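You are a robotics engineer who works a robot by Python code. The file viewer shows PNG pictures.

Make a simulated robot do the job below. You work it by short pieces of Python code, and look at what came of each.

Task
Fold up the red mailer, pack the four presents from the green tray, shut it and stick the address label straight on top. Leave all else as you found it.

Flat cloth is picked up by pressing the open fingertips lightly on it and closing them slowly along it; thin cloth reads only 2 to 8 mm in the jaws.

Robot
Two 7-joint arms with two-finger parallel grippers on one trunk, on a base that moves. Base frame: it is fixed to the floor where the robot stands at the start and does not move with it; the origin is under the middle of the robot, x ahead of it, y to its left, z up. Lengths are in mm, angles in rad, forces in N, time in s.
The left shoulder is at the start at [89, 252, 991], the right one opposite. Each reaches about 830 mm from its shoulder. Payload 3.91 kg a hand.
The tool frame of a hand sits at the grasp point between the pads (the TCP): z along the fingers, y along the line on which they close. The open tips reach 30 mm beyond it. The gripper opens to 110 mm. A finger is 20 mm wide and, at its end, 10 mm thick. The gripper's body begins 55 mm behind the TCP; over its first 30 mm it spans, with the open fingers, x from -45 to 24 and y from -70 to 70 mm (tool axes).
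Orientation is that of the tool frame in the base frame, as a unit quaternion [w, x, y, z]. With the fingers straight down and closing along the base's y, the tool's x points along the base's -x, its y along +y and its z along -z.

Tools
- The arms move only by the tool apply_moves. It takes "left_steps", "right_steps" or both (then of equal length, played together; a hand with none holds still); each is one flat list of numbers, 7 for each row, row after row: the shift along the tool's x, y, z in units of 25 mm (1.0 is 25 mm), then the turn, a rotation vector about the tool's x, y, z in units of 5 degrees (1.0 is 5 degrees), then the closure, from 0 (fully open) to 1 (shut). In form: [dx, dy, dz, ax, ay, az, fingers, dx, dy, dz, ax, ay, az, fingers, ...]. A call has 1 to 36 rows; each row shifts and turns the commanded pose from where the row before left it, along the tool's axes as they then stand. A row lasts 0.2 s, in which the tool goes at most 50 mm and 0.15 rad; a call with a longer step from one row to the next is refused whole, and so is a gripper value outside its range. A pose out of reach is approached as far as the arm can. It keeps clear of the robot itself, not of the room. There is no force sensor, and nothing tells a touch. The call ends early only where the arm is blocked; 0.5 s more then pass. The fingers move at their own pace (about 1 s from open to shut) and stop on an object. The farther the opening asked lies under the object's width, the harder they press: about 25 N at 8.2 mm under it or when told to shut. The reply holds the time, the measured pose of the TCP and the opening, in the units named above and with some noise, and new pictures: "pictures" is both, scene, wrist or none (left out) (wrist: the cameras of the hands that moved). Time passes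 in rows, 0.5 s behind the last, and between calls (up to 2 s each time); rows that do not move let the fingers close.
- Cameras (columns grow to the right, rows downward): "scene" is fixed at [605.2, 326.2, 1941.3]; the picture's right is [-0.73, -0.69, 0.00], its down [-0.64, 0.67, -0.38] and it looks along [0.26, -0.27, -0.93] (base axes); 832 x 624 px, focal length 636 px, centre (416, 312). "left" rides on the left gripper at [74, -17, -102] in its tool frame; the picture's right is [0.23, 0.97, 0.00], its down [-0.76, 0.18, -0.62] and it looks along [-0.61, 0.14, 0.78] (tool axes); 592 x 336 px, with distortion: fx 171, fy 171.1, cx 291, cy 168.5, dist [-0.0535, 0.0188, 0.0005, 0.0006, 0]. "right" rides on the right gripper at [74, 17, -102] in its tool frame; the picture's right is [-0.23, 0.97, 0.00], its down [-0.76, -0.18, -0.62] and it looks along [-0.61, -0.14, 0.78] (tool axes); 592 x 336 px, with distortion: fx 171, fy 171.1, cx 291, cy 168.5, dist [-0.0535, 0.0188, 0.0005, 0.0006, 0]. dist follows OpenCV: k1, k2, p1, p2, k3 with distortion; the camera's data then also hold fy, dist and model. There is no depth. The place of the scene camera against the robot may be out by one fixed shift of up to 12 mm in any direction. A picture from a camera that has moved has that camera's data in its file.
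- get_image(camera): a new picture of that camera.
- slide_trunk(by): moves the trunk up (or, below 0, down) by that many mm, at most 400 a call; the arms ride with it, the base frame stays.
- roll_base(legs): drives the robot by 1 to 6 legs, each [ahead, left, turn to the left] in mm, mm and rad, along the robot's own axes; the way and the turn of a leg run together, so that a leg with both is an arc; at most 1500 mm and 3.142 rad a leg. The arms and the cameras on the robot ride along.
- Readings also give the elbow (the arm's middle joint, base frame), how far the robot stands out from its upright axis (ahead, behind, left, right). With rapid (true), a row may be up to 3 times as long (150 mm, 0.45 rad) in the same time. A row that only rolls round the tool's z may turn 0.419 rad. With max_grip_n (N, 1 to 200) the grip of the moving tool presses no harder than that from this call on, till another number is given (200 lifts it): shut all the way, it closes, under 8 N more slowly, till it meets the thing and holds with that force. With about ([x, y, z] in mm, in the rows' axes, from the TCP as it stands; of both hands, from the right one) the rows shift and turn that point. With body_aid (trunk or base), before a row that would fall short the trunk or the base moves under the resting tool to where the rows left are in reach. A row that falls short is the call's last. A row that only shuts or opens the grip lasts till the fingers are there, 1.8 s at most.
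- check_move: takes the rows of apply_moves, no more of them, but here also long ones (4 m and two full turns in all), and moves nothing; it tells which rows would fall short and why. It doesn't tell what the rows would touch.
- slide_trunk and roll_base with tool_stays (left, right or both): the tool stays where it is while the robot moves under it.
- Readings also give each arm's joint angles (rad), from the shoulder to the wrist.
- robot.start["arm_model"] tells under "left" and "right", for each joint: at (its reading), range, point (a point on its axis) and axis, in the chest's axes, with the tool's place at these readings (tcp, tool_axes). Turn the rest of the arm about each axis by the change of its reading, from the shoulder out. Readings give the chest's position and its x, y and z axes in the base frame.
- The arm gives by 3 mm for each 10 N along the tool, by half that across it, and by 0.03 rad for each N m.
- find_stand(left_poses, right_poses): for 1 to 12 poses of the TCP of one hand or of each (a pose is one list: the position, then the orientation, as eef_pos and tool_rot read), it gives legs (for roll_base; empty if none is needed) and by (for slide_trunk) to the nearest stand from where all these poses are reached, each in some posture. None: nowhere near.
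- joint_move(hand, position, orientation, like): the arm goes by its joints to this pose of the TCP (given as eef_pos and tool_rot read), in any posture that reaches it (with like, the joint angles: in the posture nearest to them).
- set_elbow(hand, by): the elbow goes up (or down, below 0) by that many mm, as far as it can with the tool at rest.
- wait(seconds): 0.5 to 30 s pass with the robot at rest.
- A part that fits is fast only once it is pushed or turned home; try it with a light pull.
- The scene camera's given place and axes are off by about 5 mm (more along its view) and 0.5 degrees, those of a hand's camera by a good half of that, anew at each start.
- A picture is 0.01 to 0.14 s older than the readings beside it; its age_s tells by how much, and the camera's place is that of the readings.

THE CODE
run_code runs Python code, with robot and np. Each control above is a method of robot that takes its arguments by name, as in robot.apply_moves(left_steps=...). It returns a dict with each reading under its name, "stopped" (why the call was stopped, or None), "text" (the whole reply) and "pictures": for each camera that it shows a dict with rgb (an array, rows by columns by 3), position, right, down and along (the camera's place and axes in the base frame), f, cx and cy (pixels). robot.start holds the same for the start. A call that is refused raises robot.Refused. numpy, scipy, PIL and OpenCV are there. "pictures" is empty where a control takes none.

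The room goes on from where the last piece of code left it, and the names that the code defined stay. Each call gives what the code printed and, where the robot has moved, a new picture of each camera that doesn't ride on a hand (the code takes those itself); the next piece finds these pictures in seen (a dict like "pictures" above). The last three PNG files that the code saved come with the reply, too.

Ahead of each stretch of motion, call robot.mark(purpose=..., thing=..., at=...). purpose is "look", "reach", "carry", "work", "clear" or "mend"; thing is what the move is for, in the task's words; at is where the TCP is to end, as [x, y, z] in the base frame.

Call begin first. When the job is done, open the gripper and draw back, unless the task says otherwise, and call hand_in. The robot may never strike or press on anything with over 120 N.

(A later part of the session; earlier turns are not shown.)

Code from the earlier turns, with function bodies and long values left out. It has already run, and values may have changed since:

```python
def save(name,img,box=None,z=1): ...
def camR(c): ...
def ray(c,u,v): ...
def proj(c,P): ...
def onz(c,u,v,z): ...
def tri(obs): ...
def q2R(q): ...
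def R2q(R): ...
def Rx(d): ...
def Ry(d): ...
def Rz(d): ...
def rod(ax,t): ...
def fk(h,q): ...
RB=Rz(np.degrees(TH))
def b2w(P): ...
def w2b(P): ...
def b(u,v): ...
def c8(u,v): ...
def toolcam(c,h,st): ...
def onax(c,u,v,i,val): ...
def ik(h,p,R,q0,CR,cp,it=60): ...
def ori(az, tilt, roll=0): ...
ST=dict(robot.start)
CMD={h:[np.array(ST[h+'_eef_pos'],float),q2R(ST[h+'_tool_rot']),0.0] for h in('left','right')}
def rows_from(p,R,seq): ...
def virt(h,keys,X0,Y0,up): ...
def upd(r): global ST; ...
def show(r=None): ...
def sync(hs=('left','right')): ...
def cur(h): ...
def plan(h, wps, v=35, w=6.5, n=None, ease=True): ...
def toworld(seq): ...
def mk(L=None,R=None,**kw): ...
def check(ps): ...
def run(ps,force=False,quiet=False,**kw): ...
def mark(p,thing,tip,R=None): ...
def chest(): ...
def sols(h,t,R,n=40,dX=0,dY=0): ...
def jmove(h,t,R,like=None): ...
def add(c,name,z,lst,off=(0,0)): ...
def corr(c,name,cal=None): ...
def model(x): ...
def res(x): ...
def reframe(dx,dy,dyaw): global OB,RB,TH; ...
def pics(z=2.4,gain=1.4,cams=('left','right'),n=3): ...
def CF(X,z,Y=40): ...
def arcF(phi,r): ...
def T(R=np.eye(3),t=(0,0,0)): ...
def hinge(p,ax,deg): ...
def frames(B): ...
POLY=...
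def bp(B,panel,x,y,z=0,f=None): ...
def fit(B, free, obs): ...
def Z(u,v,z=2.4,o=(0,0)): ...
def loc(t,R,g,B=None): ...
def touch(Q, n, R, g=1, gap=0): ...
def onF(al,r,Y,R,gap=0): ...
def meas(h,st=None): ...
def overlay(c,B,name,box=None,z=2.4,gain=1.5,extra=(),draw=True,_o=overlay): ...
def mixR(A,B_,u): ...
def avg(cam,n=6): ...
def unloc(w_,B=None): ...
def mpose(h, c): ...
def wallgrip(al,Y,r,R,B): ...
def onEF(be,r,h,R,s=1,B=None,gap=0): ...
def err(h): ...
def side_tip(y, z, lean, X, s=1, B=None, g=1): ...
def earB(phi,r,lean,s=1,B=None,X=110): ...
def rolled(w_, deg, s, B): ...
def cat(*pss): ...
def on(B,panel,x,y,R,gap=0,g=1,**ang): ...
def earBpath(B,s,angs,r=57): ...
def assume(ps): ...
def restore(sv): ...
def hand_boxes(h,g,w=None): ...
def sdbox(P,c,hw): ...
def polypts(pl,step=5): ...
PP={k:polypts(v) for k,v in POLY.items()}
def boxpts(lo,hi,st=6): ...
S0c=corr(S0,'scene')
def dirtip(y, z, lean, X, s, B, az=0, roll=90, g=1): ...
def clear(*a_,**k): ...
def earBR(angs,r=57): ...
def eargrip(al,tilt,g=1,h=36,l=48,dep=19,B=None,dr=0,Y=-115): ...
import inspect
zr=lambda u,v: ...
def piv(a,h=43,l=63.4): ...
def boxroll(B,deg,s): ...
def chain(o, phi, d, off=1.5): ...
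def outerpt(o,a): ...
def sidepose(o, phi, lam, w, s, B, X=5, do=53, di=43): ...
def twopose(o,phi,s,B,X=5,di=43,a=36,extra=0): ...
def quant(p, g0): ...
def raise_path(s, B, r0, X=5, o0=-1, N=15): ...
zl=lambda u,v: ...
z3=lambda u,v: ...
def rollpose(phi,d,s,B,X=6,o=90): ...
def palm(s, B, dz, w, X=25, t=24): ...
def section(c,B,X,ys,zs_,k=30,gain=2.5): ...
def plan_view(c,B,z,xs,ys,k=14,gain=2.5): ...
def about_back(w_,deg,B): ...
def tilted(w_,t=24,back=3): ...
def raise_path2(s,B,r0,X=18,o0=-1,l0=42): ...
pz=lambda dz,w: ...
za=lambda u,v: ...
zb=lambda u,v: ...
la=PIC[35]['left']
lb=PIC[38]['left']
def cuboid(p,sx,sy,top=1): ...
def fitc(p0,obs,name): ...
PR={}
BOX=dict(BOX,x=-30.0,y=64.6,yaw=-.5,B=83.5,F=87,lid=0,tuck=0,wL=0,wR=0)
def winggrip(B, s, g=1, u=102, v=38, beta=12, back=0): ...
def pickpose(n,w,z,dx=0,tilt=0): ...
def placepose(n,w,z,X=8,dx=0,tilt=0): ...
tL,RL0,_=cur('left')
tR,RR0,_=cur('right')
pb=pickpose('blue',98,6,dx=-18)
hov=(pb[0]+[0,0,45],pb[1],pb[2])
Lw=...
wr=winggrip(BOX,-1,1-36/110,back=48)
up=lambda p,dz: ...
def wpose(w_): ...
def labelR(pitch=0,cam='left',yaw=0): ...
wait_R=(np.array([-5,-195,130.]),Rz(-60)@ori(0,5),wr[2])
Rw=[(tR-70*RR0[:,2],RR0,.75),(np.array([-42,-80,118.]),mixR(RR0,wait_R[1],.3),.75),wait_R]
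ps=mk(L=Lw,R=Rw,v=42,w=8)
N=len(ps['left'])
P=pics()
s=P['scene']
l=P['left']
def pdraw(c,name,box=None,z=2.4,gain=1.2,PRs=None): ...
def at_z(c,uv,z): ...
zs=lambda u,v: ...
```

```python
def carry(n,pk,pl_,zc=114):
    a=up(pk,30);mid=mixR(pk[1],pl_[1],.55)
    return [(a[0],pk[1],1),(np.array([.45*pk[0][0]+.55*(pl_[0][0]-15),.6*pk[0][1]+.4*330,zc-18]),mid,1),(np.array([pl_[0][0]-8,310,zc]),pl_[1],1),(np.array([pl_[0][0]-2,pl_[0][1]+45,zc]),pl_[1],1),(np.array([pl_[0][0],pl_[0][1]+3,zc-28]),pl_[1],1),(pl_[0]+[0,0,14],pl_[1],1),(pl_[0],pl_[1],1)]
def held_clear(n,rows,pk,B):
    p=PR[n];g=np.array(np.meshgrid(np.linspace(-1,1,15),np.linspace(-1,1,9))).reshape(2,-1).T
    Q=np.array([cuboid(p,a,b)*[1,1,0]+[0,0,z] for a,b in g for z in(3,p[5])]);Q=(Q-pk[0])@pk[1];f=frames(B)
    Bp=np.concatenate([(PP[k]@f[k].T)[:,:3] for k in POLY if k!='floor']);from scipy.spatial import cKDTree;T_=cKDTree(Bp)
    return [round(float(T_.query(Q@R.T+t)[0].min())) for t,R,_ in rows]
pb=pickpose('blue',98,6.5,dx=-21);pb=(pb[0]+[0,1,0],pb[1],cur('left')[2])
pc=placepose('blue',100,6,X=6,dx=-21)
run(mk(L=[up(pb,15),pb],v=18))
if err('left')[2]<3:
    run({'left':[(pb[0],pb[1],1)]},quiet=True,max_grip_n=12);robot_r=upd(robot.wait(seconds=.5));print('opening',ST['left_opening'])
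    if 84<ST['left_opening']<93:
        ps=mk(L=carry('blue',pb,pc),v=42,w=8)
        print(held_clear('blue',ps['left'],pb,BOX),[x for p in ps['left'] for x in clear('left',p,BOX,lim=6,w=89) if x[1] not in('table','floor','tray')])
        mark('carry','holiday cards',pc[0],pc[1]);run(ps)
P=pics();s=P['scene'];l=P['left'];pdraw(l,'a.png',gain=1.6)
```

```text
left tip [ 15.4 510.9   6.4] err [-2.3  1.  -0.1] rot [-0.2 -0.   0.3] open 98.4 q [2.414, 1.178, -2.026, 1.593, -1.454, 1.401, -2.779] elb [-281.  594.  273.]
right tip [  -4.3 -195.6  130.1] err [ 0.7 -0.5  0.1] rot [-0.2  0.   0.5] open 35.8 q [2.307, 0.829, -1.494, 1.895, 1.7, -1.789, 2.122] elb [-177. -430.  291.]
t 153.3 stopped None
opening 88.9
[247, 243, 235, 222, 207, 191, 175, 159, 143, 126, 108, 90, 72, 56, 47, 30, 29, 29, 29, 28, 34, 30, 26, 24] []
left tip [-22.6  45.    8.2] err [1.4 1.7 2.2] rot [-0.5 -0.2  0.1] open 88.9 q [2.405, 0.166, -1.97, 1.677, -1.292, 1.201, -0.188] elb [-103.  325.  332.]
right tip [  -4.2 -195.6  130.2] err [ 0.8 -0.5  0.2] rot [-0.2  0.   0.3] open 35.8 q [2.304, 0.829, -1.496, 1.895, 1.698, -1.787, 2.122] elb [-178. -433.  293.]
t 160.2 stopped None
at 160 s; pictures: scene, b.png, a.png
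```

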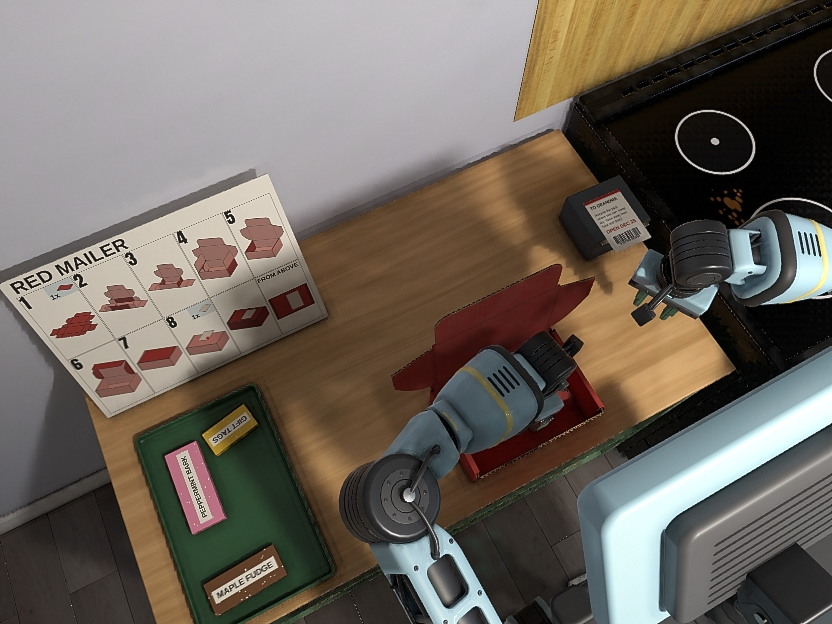

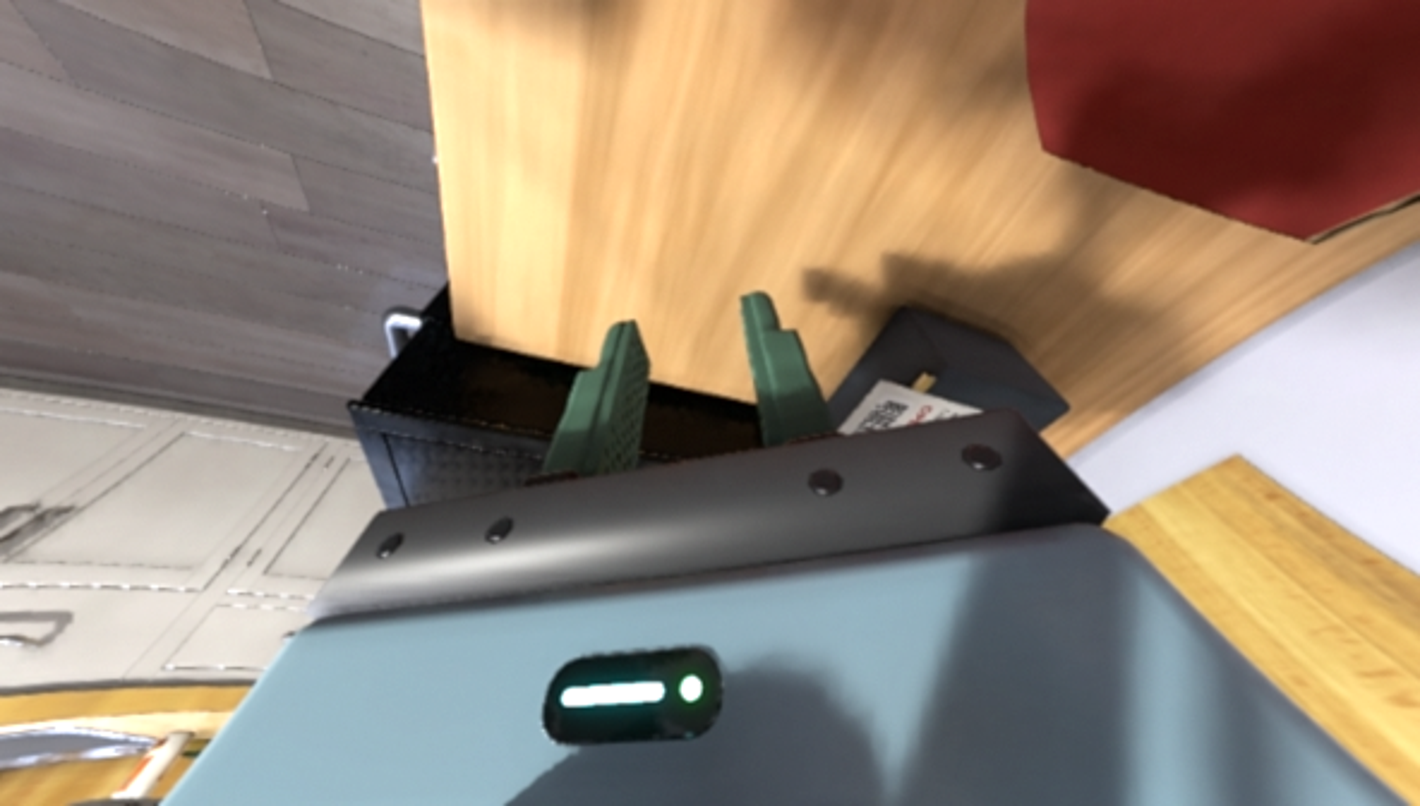

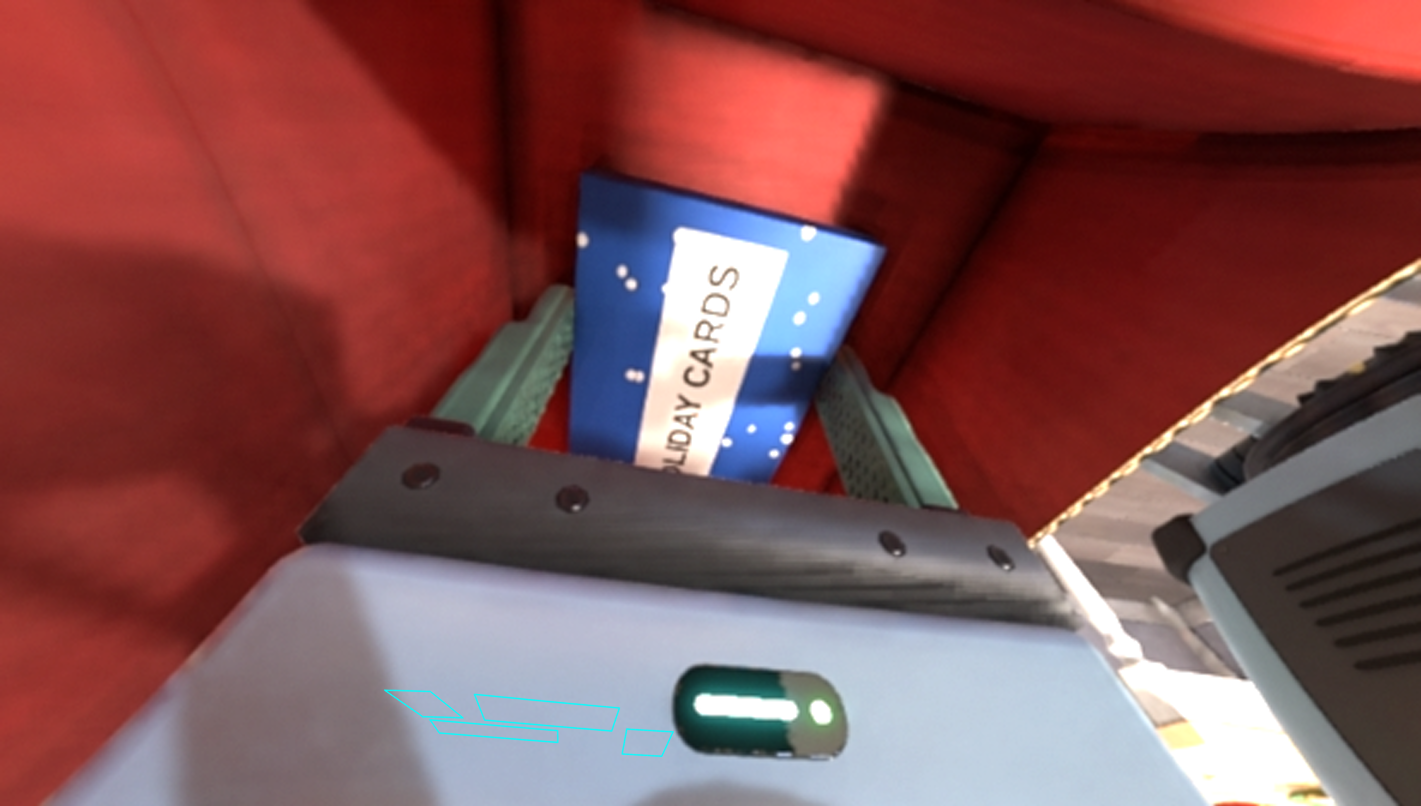

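```python
def fetch_path(pk,zc=112):
    t,R,g=cur('left')
    return [(t+[-2,0,55],R,g),(np.array([t[0]-8,t[1]+50,zc]),R,g),(np.array([-28,290,zc]),mixR(R,pk[1],.3),g),(np.array([.25*(-28)+.75*pk[0][0],pk[0][1]-55,78]),mixR(R,pk[1],.9),g),(pk[0]+[0,0,28],pk[1],g),(pk[0],pk[1],g)]
def fetch(n,name,pk,wopen,lo,hi):
    t,R,g=cur('left');ps=mk(L=fetch_path(pk),v=44,w=8)
    ps['left']=[(a,b,1-wopen/110 if i<6 else pk[2]) for i,(a,b,c) in enumerate(ps['left'])]
    bad=[x for p in ps['left'] for x in clear('left',p,BOX,lim=4) if x[1] not in('table','floor','tray')];print('near',bad,check(ps))
    if 'every row' not in check(ps): return False
    mark('clear','present laid in the red mailer',t+[0,0,60],R);run({'left':[(t,R,1-wopen/110)]},quiet=True)
    mark('reach',name,pk[0],pk[1])
    if not run(ps): return False
    if err('left')[2]>3: return False
    run({'left':[(pk[0],pk[1],1)]},quiet=True,max_grip_n=12);upd(robot.wait(seconds=.5));print('opening',ST['left_opening'])
    return lo<ST['left_opening']<hi
def bring(n,name,pk,pl_):
    ps=mk(L=carry(n,pk,pl_),v=44,w=8);hc=held_clear(n,ps['left'],pk,BOX)
    print(min(hc),[x for p in ps['left'] for x in clear('left',p,BOX,lim=6,w=ST['left_opening']) if x[1] not in('table','floor','tray')])
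    if min(hc)<12: return False
    mark('carry',name,pl_[0],pl_[1]);return run(ps)
p=PR['pink'];pk=(np.array([p[0],p[1],6.]),Rz(p[2]+179.9)@ori(0,0),1-76/110);pc=placepose('pink',70,19,X=10)
if fetch('pink','peppermint bark',pk,98,50,60): bring('pink','peppermint bark',pk,pc)
P=pics(cams=('left',));s=P['scene'];l=P['left']
```

```text
near [] every row is in reach
left tip [ 98.9 599.1   4.7] err [-1.5  0.9 -1.3] rot [-0.3 -0.3  0.2] open 75.9 q [2.246, 0.913, -1.981, 0.869, -1.306, 1.405, -0.098] elb [-204.  544.  265.]
right tip [  -4.4 -194.6  130.9] err [0.6 0.5 0.9] rot [-0.2  0.1  0.3] open 35.8 q [2.295, 0.829, -1.501, 1.895, 1.691, -1.78, 2.121] elb [-176. -430.  296.]
t 165.2 stopped None
opening 55.4
29 []
left tip [-20.   64.8  19.1] err [-0.1  0.4  0.1] rot [-0.3 -0.2  0.2] open 55.4 q [2.372, 0.244, -1.901, 1.71, -1.34, 1.278, -0.195] elb [-106.  349.  320.]
right tip [  -4.5 -194.5  131. ] err [0.5 0.6 1. ] rot [-0.2  0.   0.5] open 35.8 q [2.3, 0.829, -1.492, 1.894, 1.695, -1.789, 2.121] elb [-179. -431.  294.]
t 172.4 stopped None
at 172 s; pictures: scene, a.png
```

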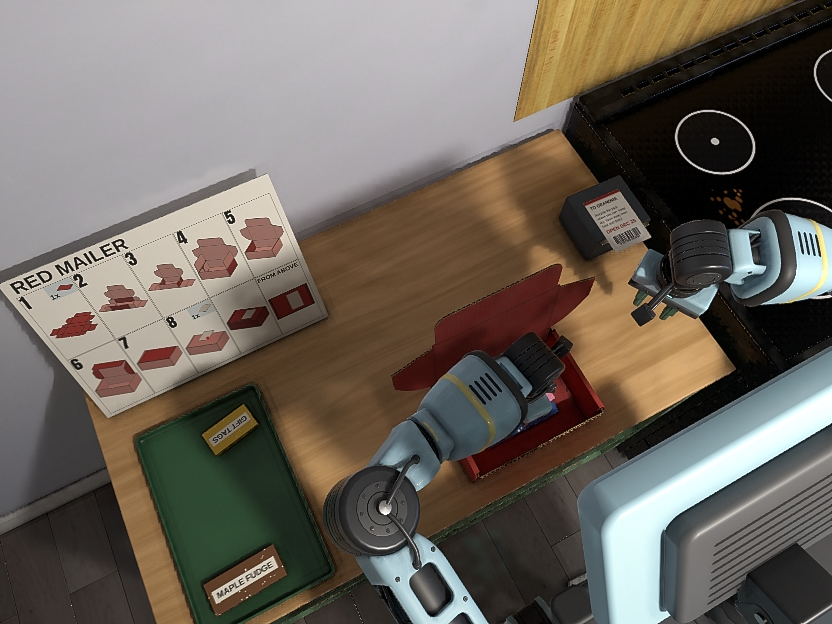

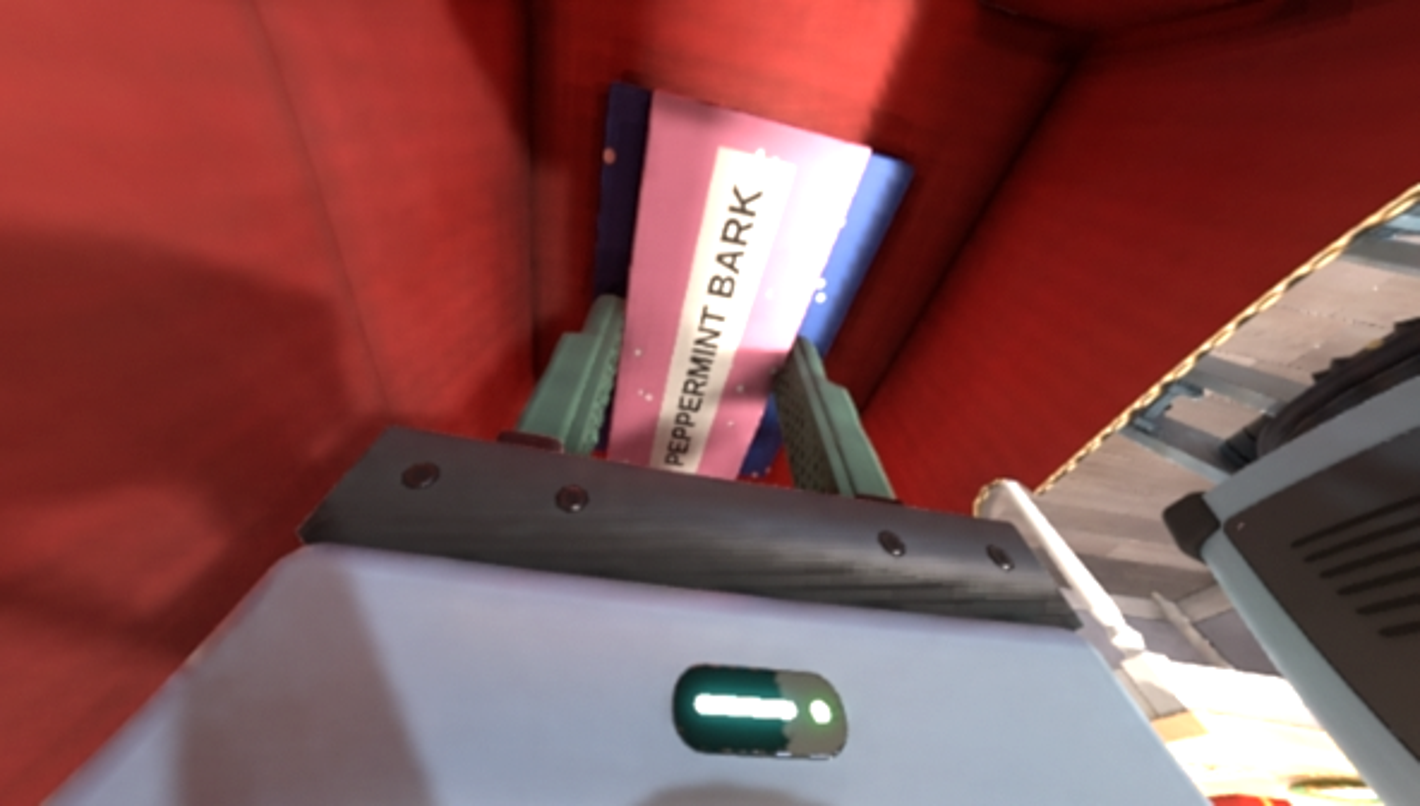

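```python
t,R,g=cur('left');run({'left':[(t+[0,0,-3],R,1)]})
p=PR['brown'];pk=(np.array([p[0],p[1]+.5,7.]),Rz(p[2])@ori(0,0),1-70/110);pc=placepose('brown',70,28.5,X=10)
if fetch('brown','maple fudge',pk,70,45,55): bring('brown','maple fudge',pk,pc)
P=pics(cams=('left',));s=P['scene'];l=P['left']
```

```text
left tip [-20.   65.8  17. ] err [-0.   1.4  1. ] rot [-0.2 -0.1  0.2] open 55.4 q [2.368, 0.244, -1.902, 1.71, -1.344, 1.276, -0.194] elb [-106.  350.  318.]
right tip [  -4.4 -194.5  130.9] err [0.5 0.5 0.9] rot [-0.1 -0.   0.5] open 35.8 q [2.3, 0.829, -1.492, 1.894, 1.695, -1.789, 2.121] elb [-179. -431.  294.]
t 172.8 stopped None
near [] every row is in reach
left tip [-73.7 572.3   5.7] err [-0.7 -1.4 -1.3] rot [-0.6 -0.  -0.2] open 69.6 q [2.512, 1.506, -2.044, 1.782, -1.552, 1.501, -1.264] elb [-378.  625.  247.]
right tip [  -4.4 -194.5  130.9] err [0.5 0.5 0.9] rot [-0.1 -0.   0.5] open 35.8 q [2.302, 0.829, -1.491, 1.894, 1.696, -1.791, 2.121] elb [-177. -432.  288.]
t 177.3 stopped None
opening 51.6
28 []
left tip [-18.8  63.1  30.5] err [ 1.  -1.2  2. ] rot [-0.4 -0.4  0.4] open 51.6 q [2.391, 0.246, -1.897, 1.71, -1.319, 1.283, -0.199] elb [-107.  352.  325.]
right tip [  -4.6 -194.5  130.9] err [0.4 0.6 0.9] rot [-0.1 -0.   0.5] open 35.8 q [2.295, 0.829, -1.494, 1.895, 1.691, -1.785, 2.121] elb [-176. -432.  292.]
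t 183.2 stopped None
at 183 s; pictures: scene, a.png
```

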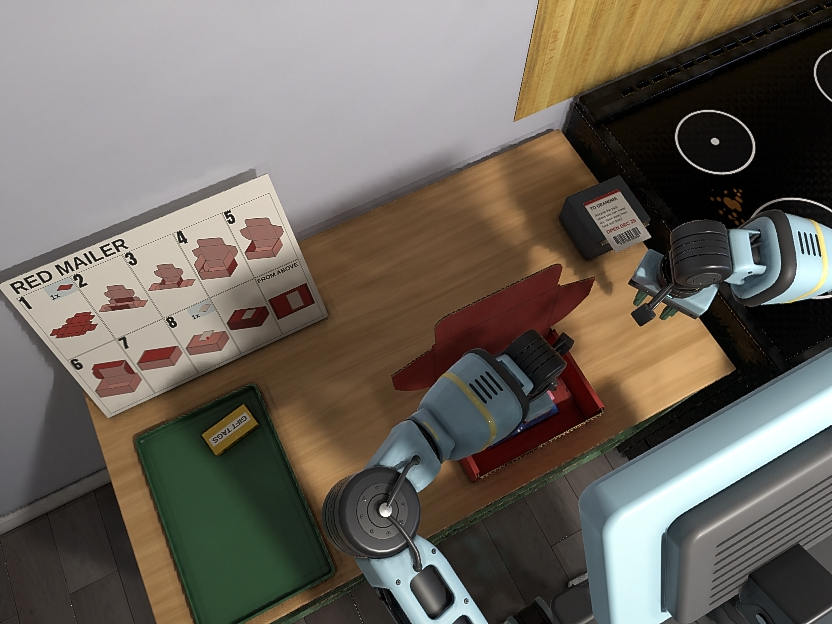

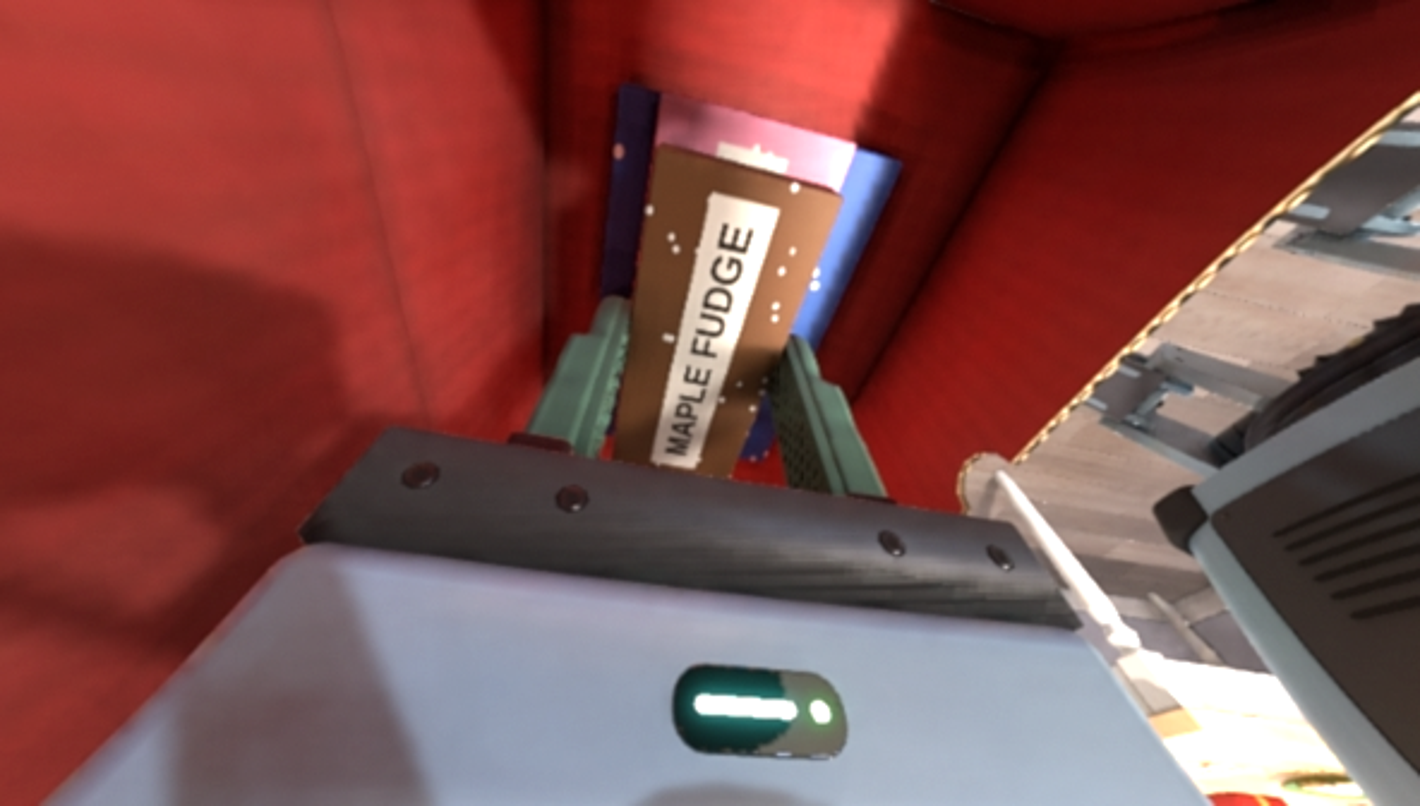

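```python
p=PR['yellow'];pk=(np.array([p[0],p[1]+.5,6.5]),Rz(p[2])@ori(0,0),1-66/110);pc=placepose('yellow',70,46,X=10)
if fetch('yellow','gift tags',pk,66,39,50): bring('yellow','gift tags',pk,pc)
P=pics(cams=('left',));s=P['scene'];l=P['left']
```

```text
near [] every row is in reach
left tip [161.4 511.2   6.5] err [-0.3  0.1  0. ] rot [-0.1  0.2  0.2] open 65.7 q [2.171, 0.642, -1.888, 0.642, -1.312, 1.456, -1.393] elb [-145.  477.  252.]
right tip [  -4.4 -194.4  131. ] err [0.6 0.7 1. ] rot [-0.3 -0.1  0.3] open 35.8 q [2.295, 0.829, -1.496, 1.895, 1.691, -1.784, 2.121] elb [-176. -432.  292.]
t 187.5 stopped None
opening 44.2
29 []
left tip [-18.3  64.   47.7] err [ 1.6 -0.3  1.7] rot [-0.3 -0.2  0.4] open 44.2 q [2.426, 0.251, -1.88, 1.705, -1.283, 1.311, -0.211] elb [-111.  352.  336.]
right tip [  -4.4 -194.6  130.9] err [0.6 0.5 0.9] rot [-0.2  0.   0.3] open 35.8 q [2.3, 0.829, -1.491, 1.894, 1.696, -1.789, 2.121] elb [-176. -433.  293.]
t 193.5 stopped None
at 194 s; pictures: scene, a.png
```

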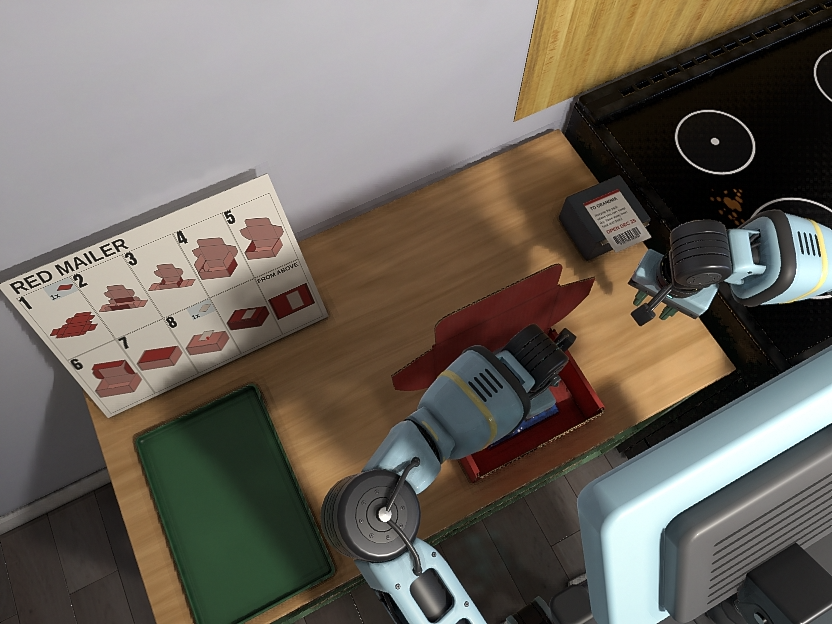

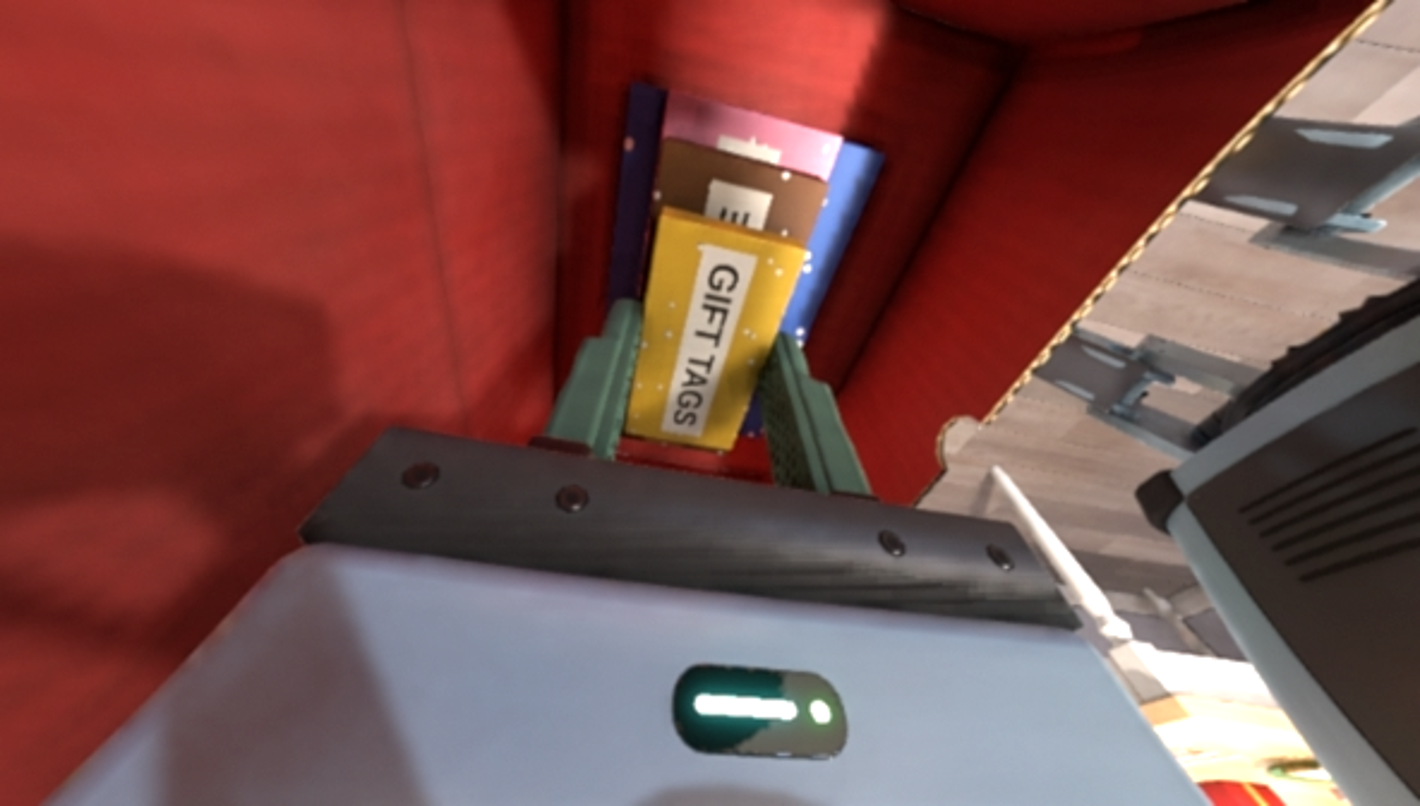

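```python
print(ST['trunk travel left (down, up)'],chest())
t,R,g=cur('left')
mark('clear','gift tags',t+[0,0,120],R)
run({'left':[(t,R,1-62/110)]},quiet=True)
r_=upd(robot.slide_trunk(by=120));print(r_['text'][:300])
sync(); show()
print(ST['trunk travel left (down, up)'],chest(),CMD['left'][2],CMD['right'][2])
P=pics(cams=('left',));s=P['scene'];l=P['left'];r=P['right']
overlay(s,BOX,'b.png',box=(380,240,690,500),z=4,gain=1.7)
overlay(r,BOX,'c.png',gain=1.2)
```

```text
[-357.0, 157.0] (array([[ 0.86, -0.01,  0.51],
       [ 0.01,  1.  ,  0.  ],
       [-0.51,  0.  ,  0.86]]), array([-439.16,   42.2 ,  251.2 ]))
clock: 196.1
left_eef_pos: [680.4, 18.0, 1046.5]
left_tool_rot: [-0.002, -0.573, 0.82, -0.003]
left_opening: 61.9
left_joint angles: [1.922, 0.253, -1.637, 1.543, -1.494, 1.518, -0.295]
left_elbow: [669.5, 327.9, 1251.6]
right_eef_pos: [607.2, -229.1, 1128.7]
right_tool_rot: [0.034, 0.64, 0.767, -0.
left tip [-19.8  64.7 166.5] err [0. 0. 0.] rot [0. 0. 0.] open 61.9 q [1.922, 0.253, -1.637, 1.543, -1.494, 1.518, -0.295] elb [-136.  352.  402.]
right tip [  -3.  -194.8  248.8] err [0. 0. 0.] rot [0. 0. 0.] open 35.8 q [1.709, 0.7, -1.098, 1.738, 1.44, -2.012, 2.019] elb [-187. -401.  354.]
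t 196.1 stopped None
[-477.0, 37.0] (array([[ 0.96, -0.01,  0.27],
       [ 0.01,  1.  ,  0.  ],
       [-0.27,  0.  ,  0.96]]), array([-482.11,   41.8 ,  379.3 ])) 0.4363636363636364 0.6727272727272727
at 196 s; pictures: scene, a.png, b.png, c.png
```

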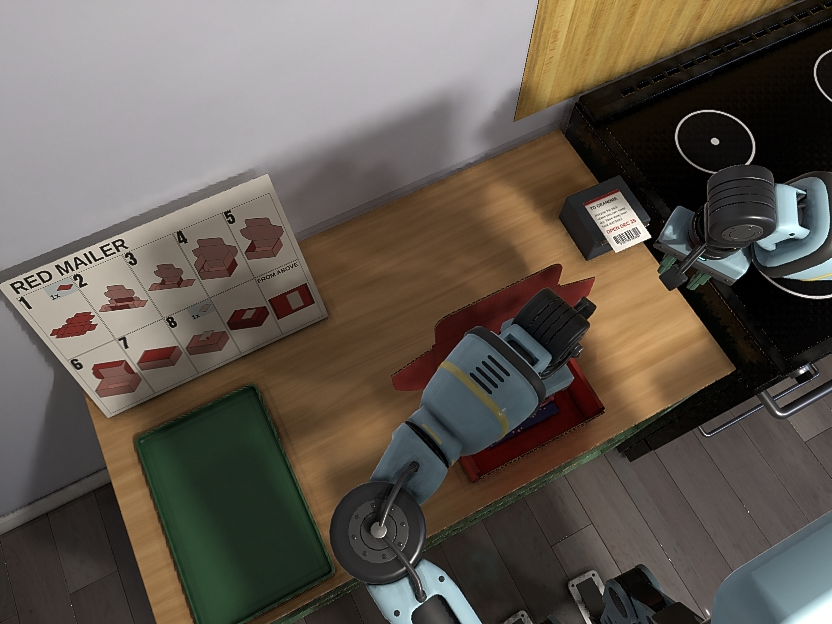

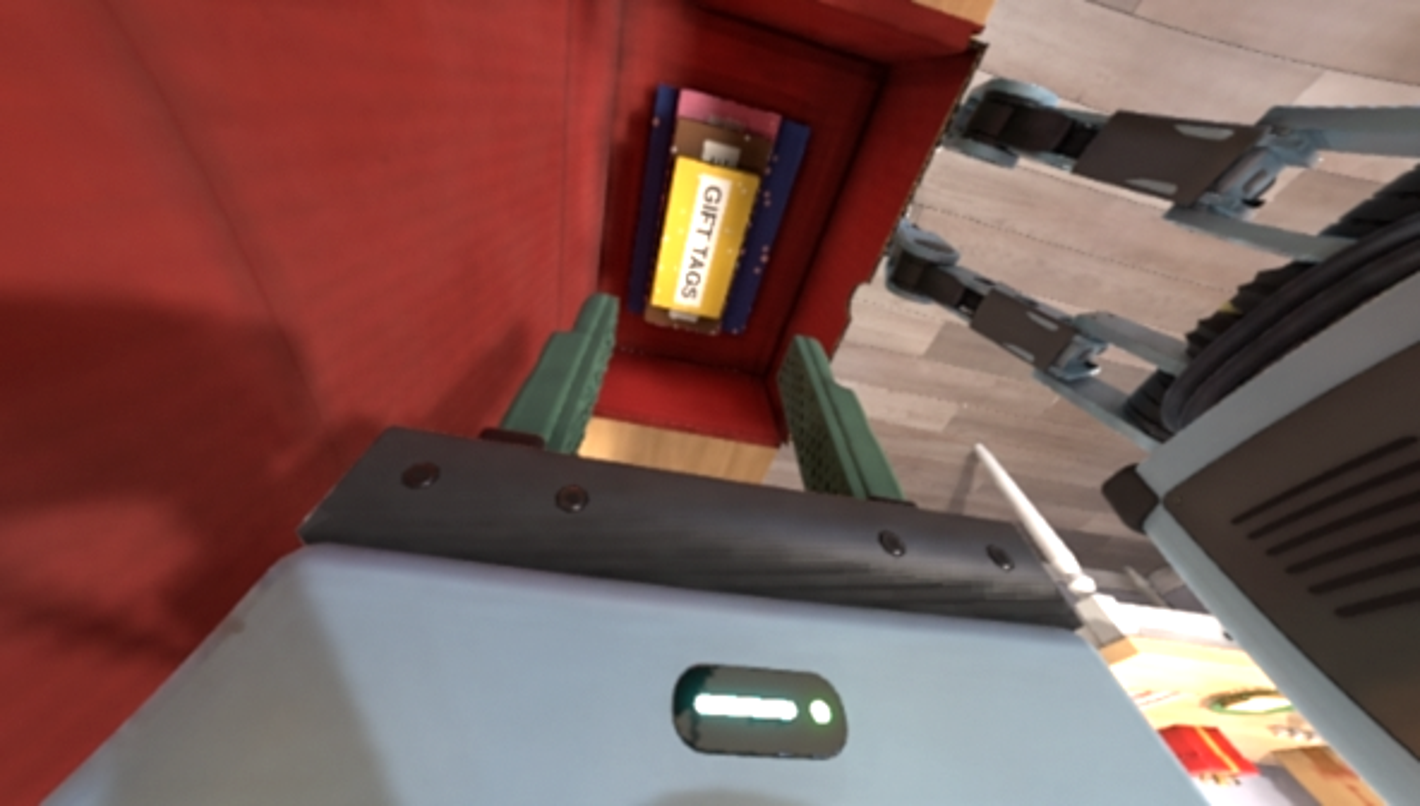

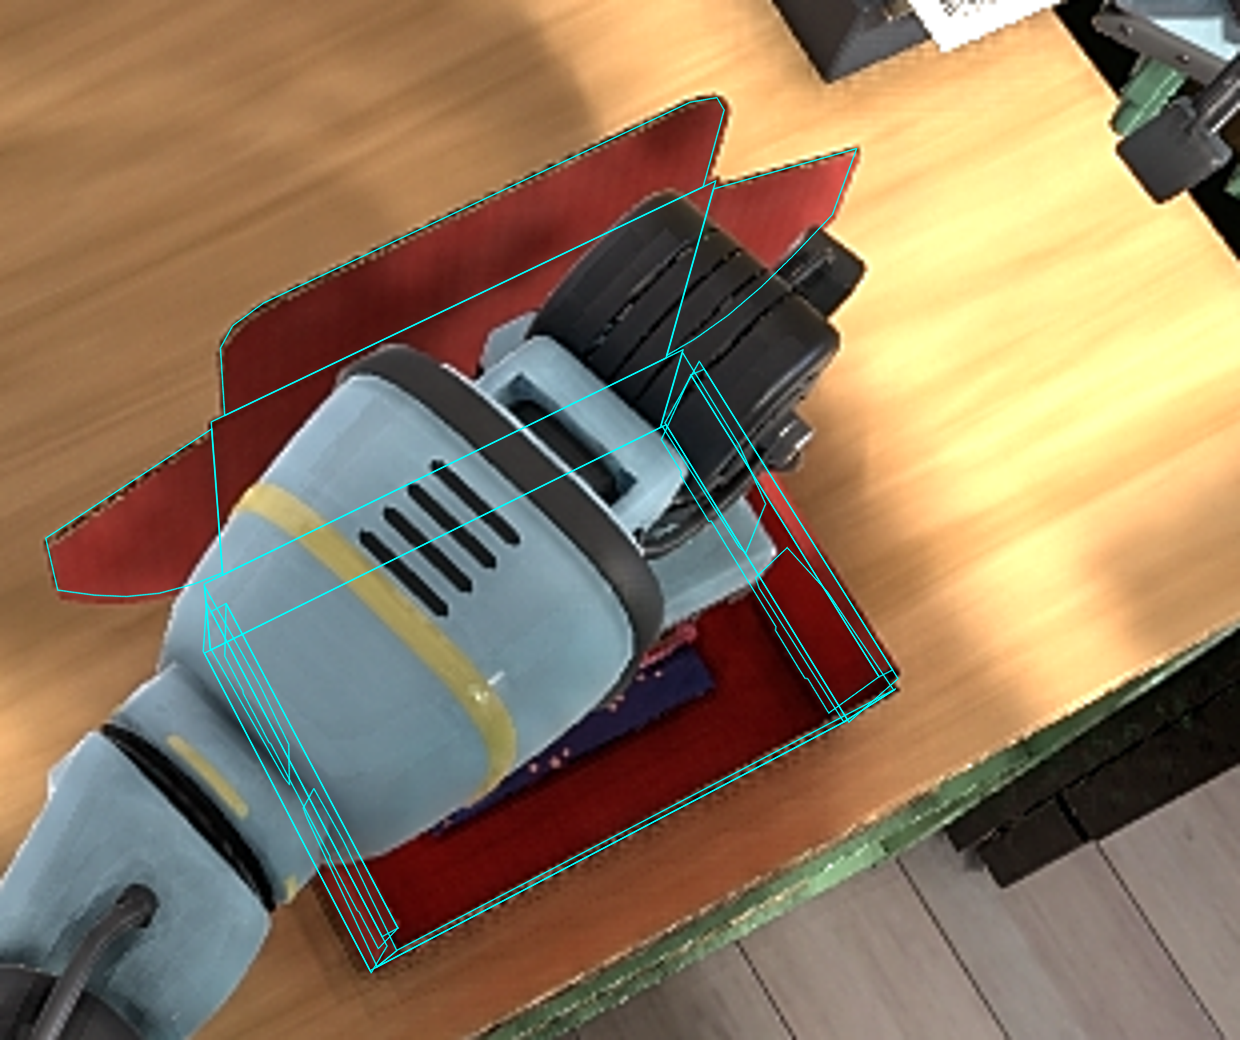

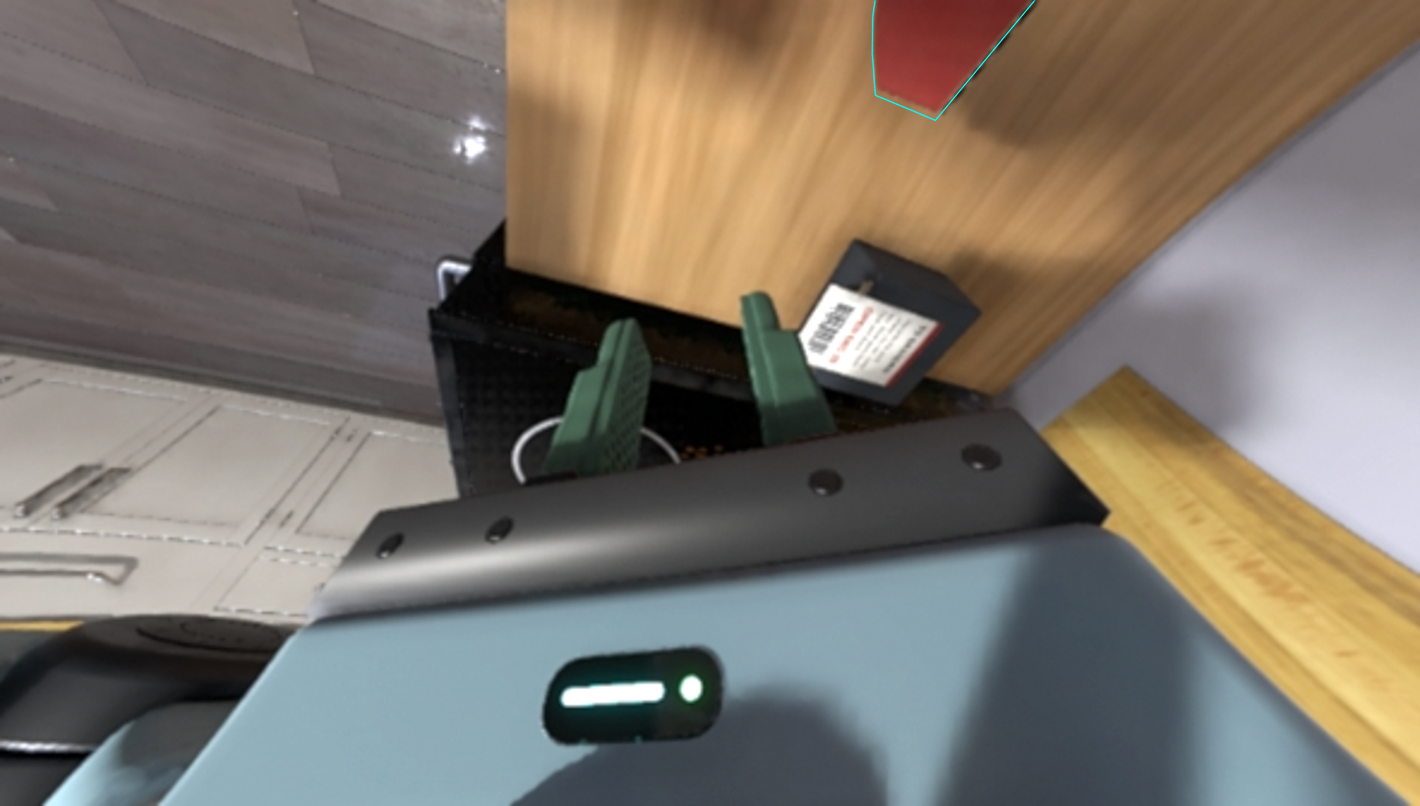

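```python
def flip(w_): return (w_[0],w_[1]@Rz(180),w_[2])
def wg(B,s,g=1,**k):
    p=winggrip(B,s,g,**k);return p if s>0 else flip(p)
states=[dict(wL=a,wR=a) for a in(0,24,48,72,96)]+[dict(wL=96,wR=96,B=b,lid=li) for b,li in((87,8),(89.5,20),(89.5,33),(89.5,46))]
def approach(beta,v=38,u=102):
    gl=wg(BOX,1,1-36/110,beta=beta,u=u,v=v);gr=wg(BOX,-1,1-36/110,beta=beta,u=u,v=v)
    bl=wg(BOX,1,gl[2],beta=beta,u=u,v=v,back=42);br=wg(BOX,-1,gr[2],beta=beta,u=u,v=v,back=42)
    tL,RL0,_=cur('left');tR,RR0,_=cur('right')
    Lw=[(np.array([-15,160,215.]),mixR(RL0,gl[1],.5),gl[2]),(np.array([25,222,235.]),gl[1],gl[2]),bl,gl]
    Rw=[(np.array([10,-160,252.]),Rz(15)@ori(0,5),gr[2]),(np.array([45,-112,240.]),mixR(Rz(15)@ori(0,5),gr[1],.85),gr[2]),br,gr]
    return Lw,Rw
for beta in(12,22,32):
    Lw,Rw=approach(beta);ps=mk(L=Lw,R=Rw,v=40,w=8)
    F_={h:[wg(dict(BOX,**st),sg,beta=beta) for st in states[1:]] for h,sg in(('left',1),('right',-1))}
    print(beta,len(ps['left']),check(cat(ps,F_)))
    print('  ',sorted(set((h,)+x[:2]+(round(x[2]),) for h in ps for p in ps[h] for x in clear(h,p,BOX,lim=8))))
    print('  ',[(h,x) for h in F_ for p,st in zip(F_[h],states[1:]) for x in clear(h,p,dict(BOX,**st),lim=12) if not(x[0][:3] in('tip','fin') and x[1][0]=='w')])
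```

```text
12 24 every row is in reach
   []
   [('right', ('box', 'tuck', 11.4)), ('right', ('box', 'tuck', 8.1)), ('right', ('box', 'tuck', 8.1)), ('right', ('box', 'tuck', 8.1)), ('right', ('box', 'tuck', 8.1)), ('right', ('box', 'tuck', 8.1))]
22 24 every row is in reach
   []
   []
32 24 left hand would fall short: row 32 (row 32: joint 3, 5 at its end (1 is at the shoulder); short by 8.0 mm and 0.052 rad; another posture of the arm reaches the last pose; with body_aid the robot looks for a place from which the rows are in reach)
   []
   []
at 196 s; pictures: scene
```

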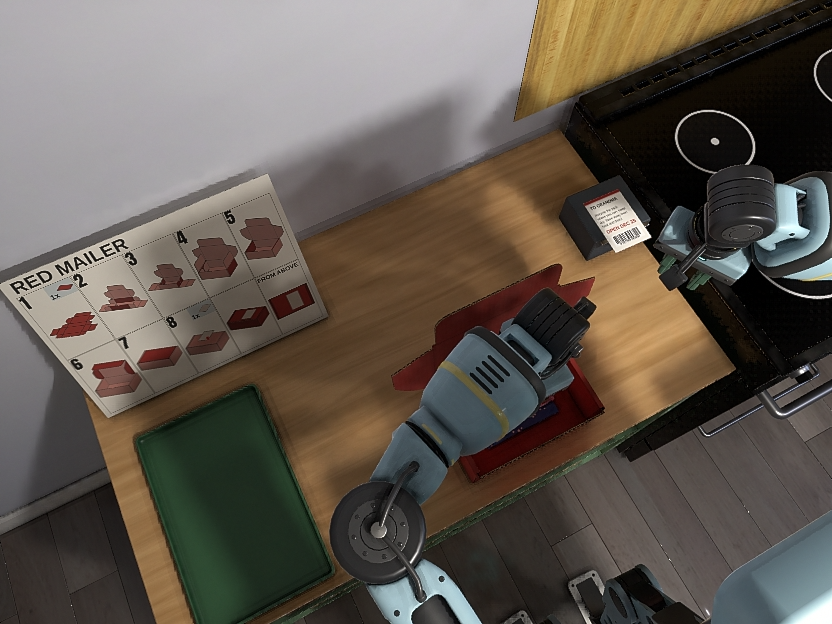

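```python
GL=dict(beta=18,u=102,v=38)
def approach2(GR):
    w0=1-36/110;gl=wg(BOX,1,w0,**GL);gr=wg(BOX,-1,w0,**GR);bl=wg(BOX,1,w0,back=42,**GL);br=wg(BOX,-1,w0,back=40,**GR)
    tL,RL0,_=cur('left');tR,RR0,_=cur('right');Rm=Rz(15)@ori(70,18)
    Lw=[(np.array([-15,160,215.]),mixR(RL0,gl[1],.5),w0),(np.array([25,222,235.]),gl[1],w0),bl,gl]
    Rw=[(np.array([20,-175,230.]),Rm,w0),(np.array([52,-142,200.]),mixR(Rm,gr[1],.85),w0),br,gr]
    return Lw,Rw
for GR in(dict(beta=36,u=84,v=56),dict(beta=40,u=82,v=55),dict(beta=45,u=82,v=52)):
    Lw,Rw=approach2(GR);ps=mk(L=Lw,R=Rw,v=40,w=8)
    F_={'left':[wg(dict(BOX,**st),1,**GL) for st in states[1:]],'right':[wg(dict(BOX,**st),-1,**GR) for st in states[1:]]}
    print(GR,len(ps['left']),check(cat(ps,F_)))
    print('  ',sorted(set((h,)+x[:2]+(round(x[2]),) for h in ps for p in ps[h] for x in clear(h,p,BOX,lim=8))))
    print('  ',[(h,x) for h in F_ for p,st in zip(F_[h],states[1:]) for x in clear(h,(p[0],p[1],.975),dict(BOX,**st),lim=12) if not(x[0][:3] in('tip','fin') and x[1][0]=='w')])
    p=F_['right'][-1];print('  ',p[0].round(0),(p[0]-220*p[1][:,2]).round(0),[(ta,min([x[2] for x in clear('right',(p[0],p[1],.975),dict(BOX,**states[-1],tuck=ta),lim=40) if x[1]=='tuck']+[40])) for ta in range(30,121,15)])
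```

```text
{'beta': 36, 'u': 84, 'v': 56} 24 every row is in reach
   []
   [('right', ('tip-', 'eFR', 12.0)), ('right', ('tip-', 'oR', 9.4)), ('right', ('fin-', 'oR', 11.1)), ('right', ('tip-', 'sR', 5.8)), ('right', ('fin-', 'sR', 9.7)), ('right', ('tip-', 'iR', 5.8)), ('right', ('fin-', 'iR', 9.7))]
   [-53. -36.  99.] [-270.  -20.  132.] [(30, 40), (45, 23.6), (60, 5.6), (75, 5.0), (90, 12.1), (105, 3.4), (120, -1.0)]
{'beta': 40, 'u': 82, 'v': 55} 24 every row is in reach
   []
   [('right', ('fin-', 'F', 11.2)), ('right', ('tip-', 'eFR', 11.0)), ('right', ('fin-', 'eFR', 11.5)), ('right', ('tip-', 'oR', 8.7)), ('right', ('fin-', 'oR', 8.6)), ('right', ('tip-', 'sR', 5.0)), ('right', ('fin-', 'sR', 7.0)), ('right', ('tip-', 'iR', 5.0)), ('right', ('fin-', 'iR', 7.0))]
   [-51. -36.  99.] [-270.  -19.  116.] [(30, 40), (45, 30.4), (60, 12.0), (75, 5.5), (90, 15.5), (105, 7.0), (120, 1.4)]
{'beta': 45, 'u': 82, 'v': 52} 24 every row is in reach
   []
   [('right', ('fin+', 'F', 9.6)), ('right', ('car+', 'F', 10.6)), ('right', ('fin-', 'F', 8.2)), ('right', ('car-', 'F', 10.8)), ('right', ('fin-', 'eFR', 10.9)), ('right', ('tip-', 'oR', 10.1)), ('right', ('fin-', 'oR', 8.3)), ('right', ('tip-', 'sR', 7.0)), ('right', ('fin-', 'sR', 6.4)), ('right', ('tip-', 'iR', 7.0)), ('right', ('fin-', 'iR', 6.4))]
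   [-49. -36. 101.] [-268.  -18.   99.] [(30, 40), (45, 35.7), (60, 17.1), (75, 7.4), (90, 17.1), (105, 8.9), (120, 1.8)]
at 196 s; pictures: scene
```

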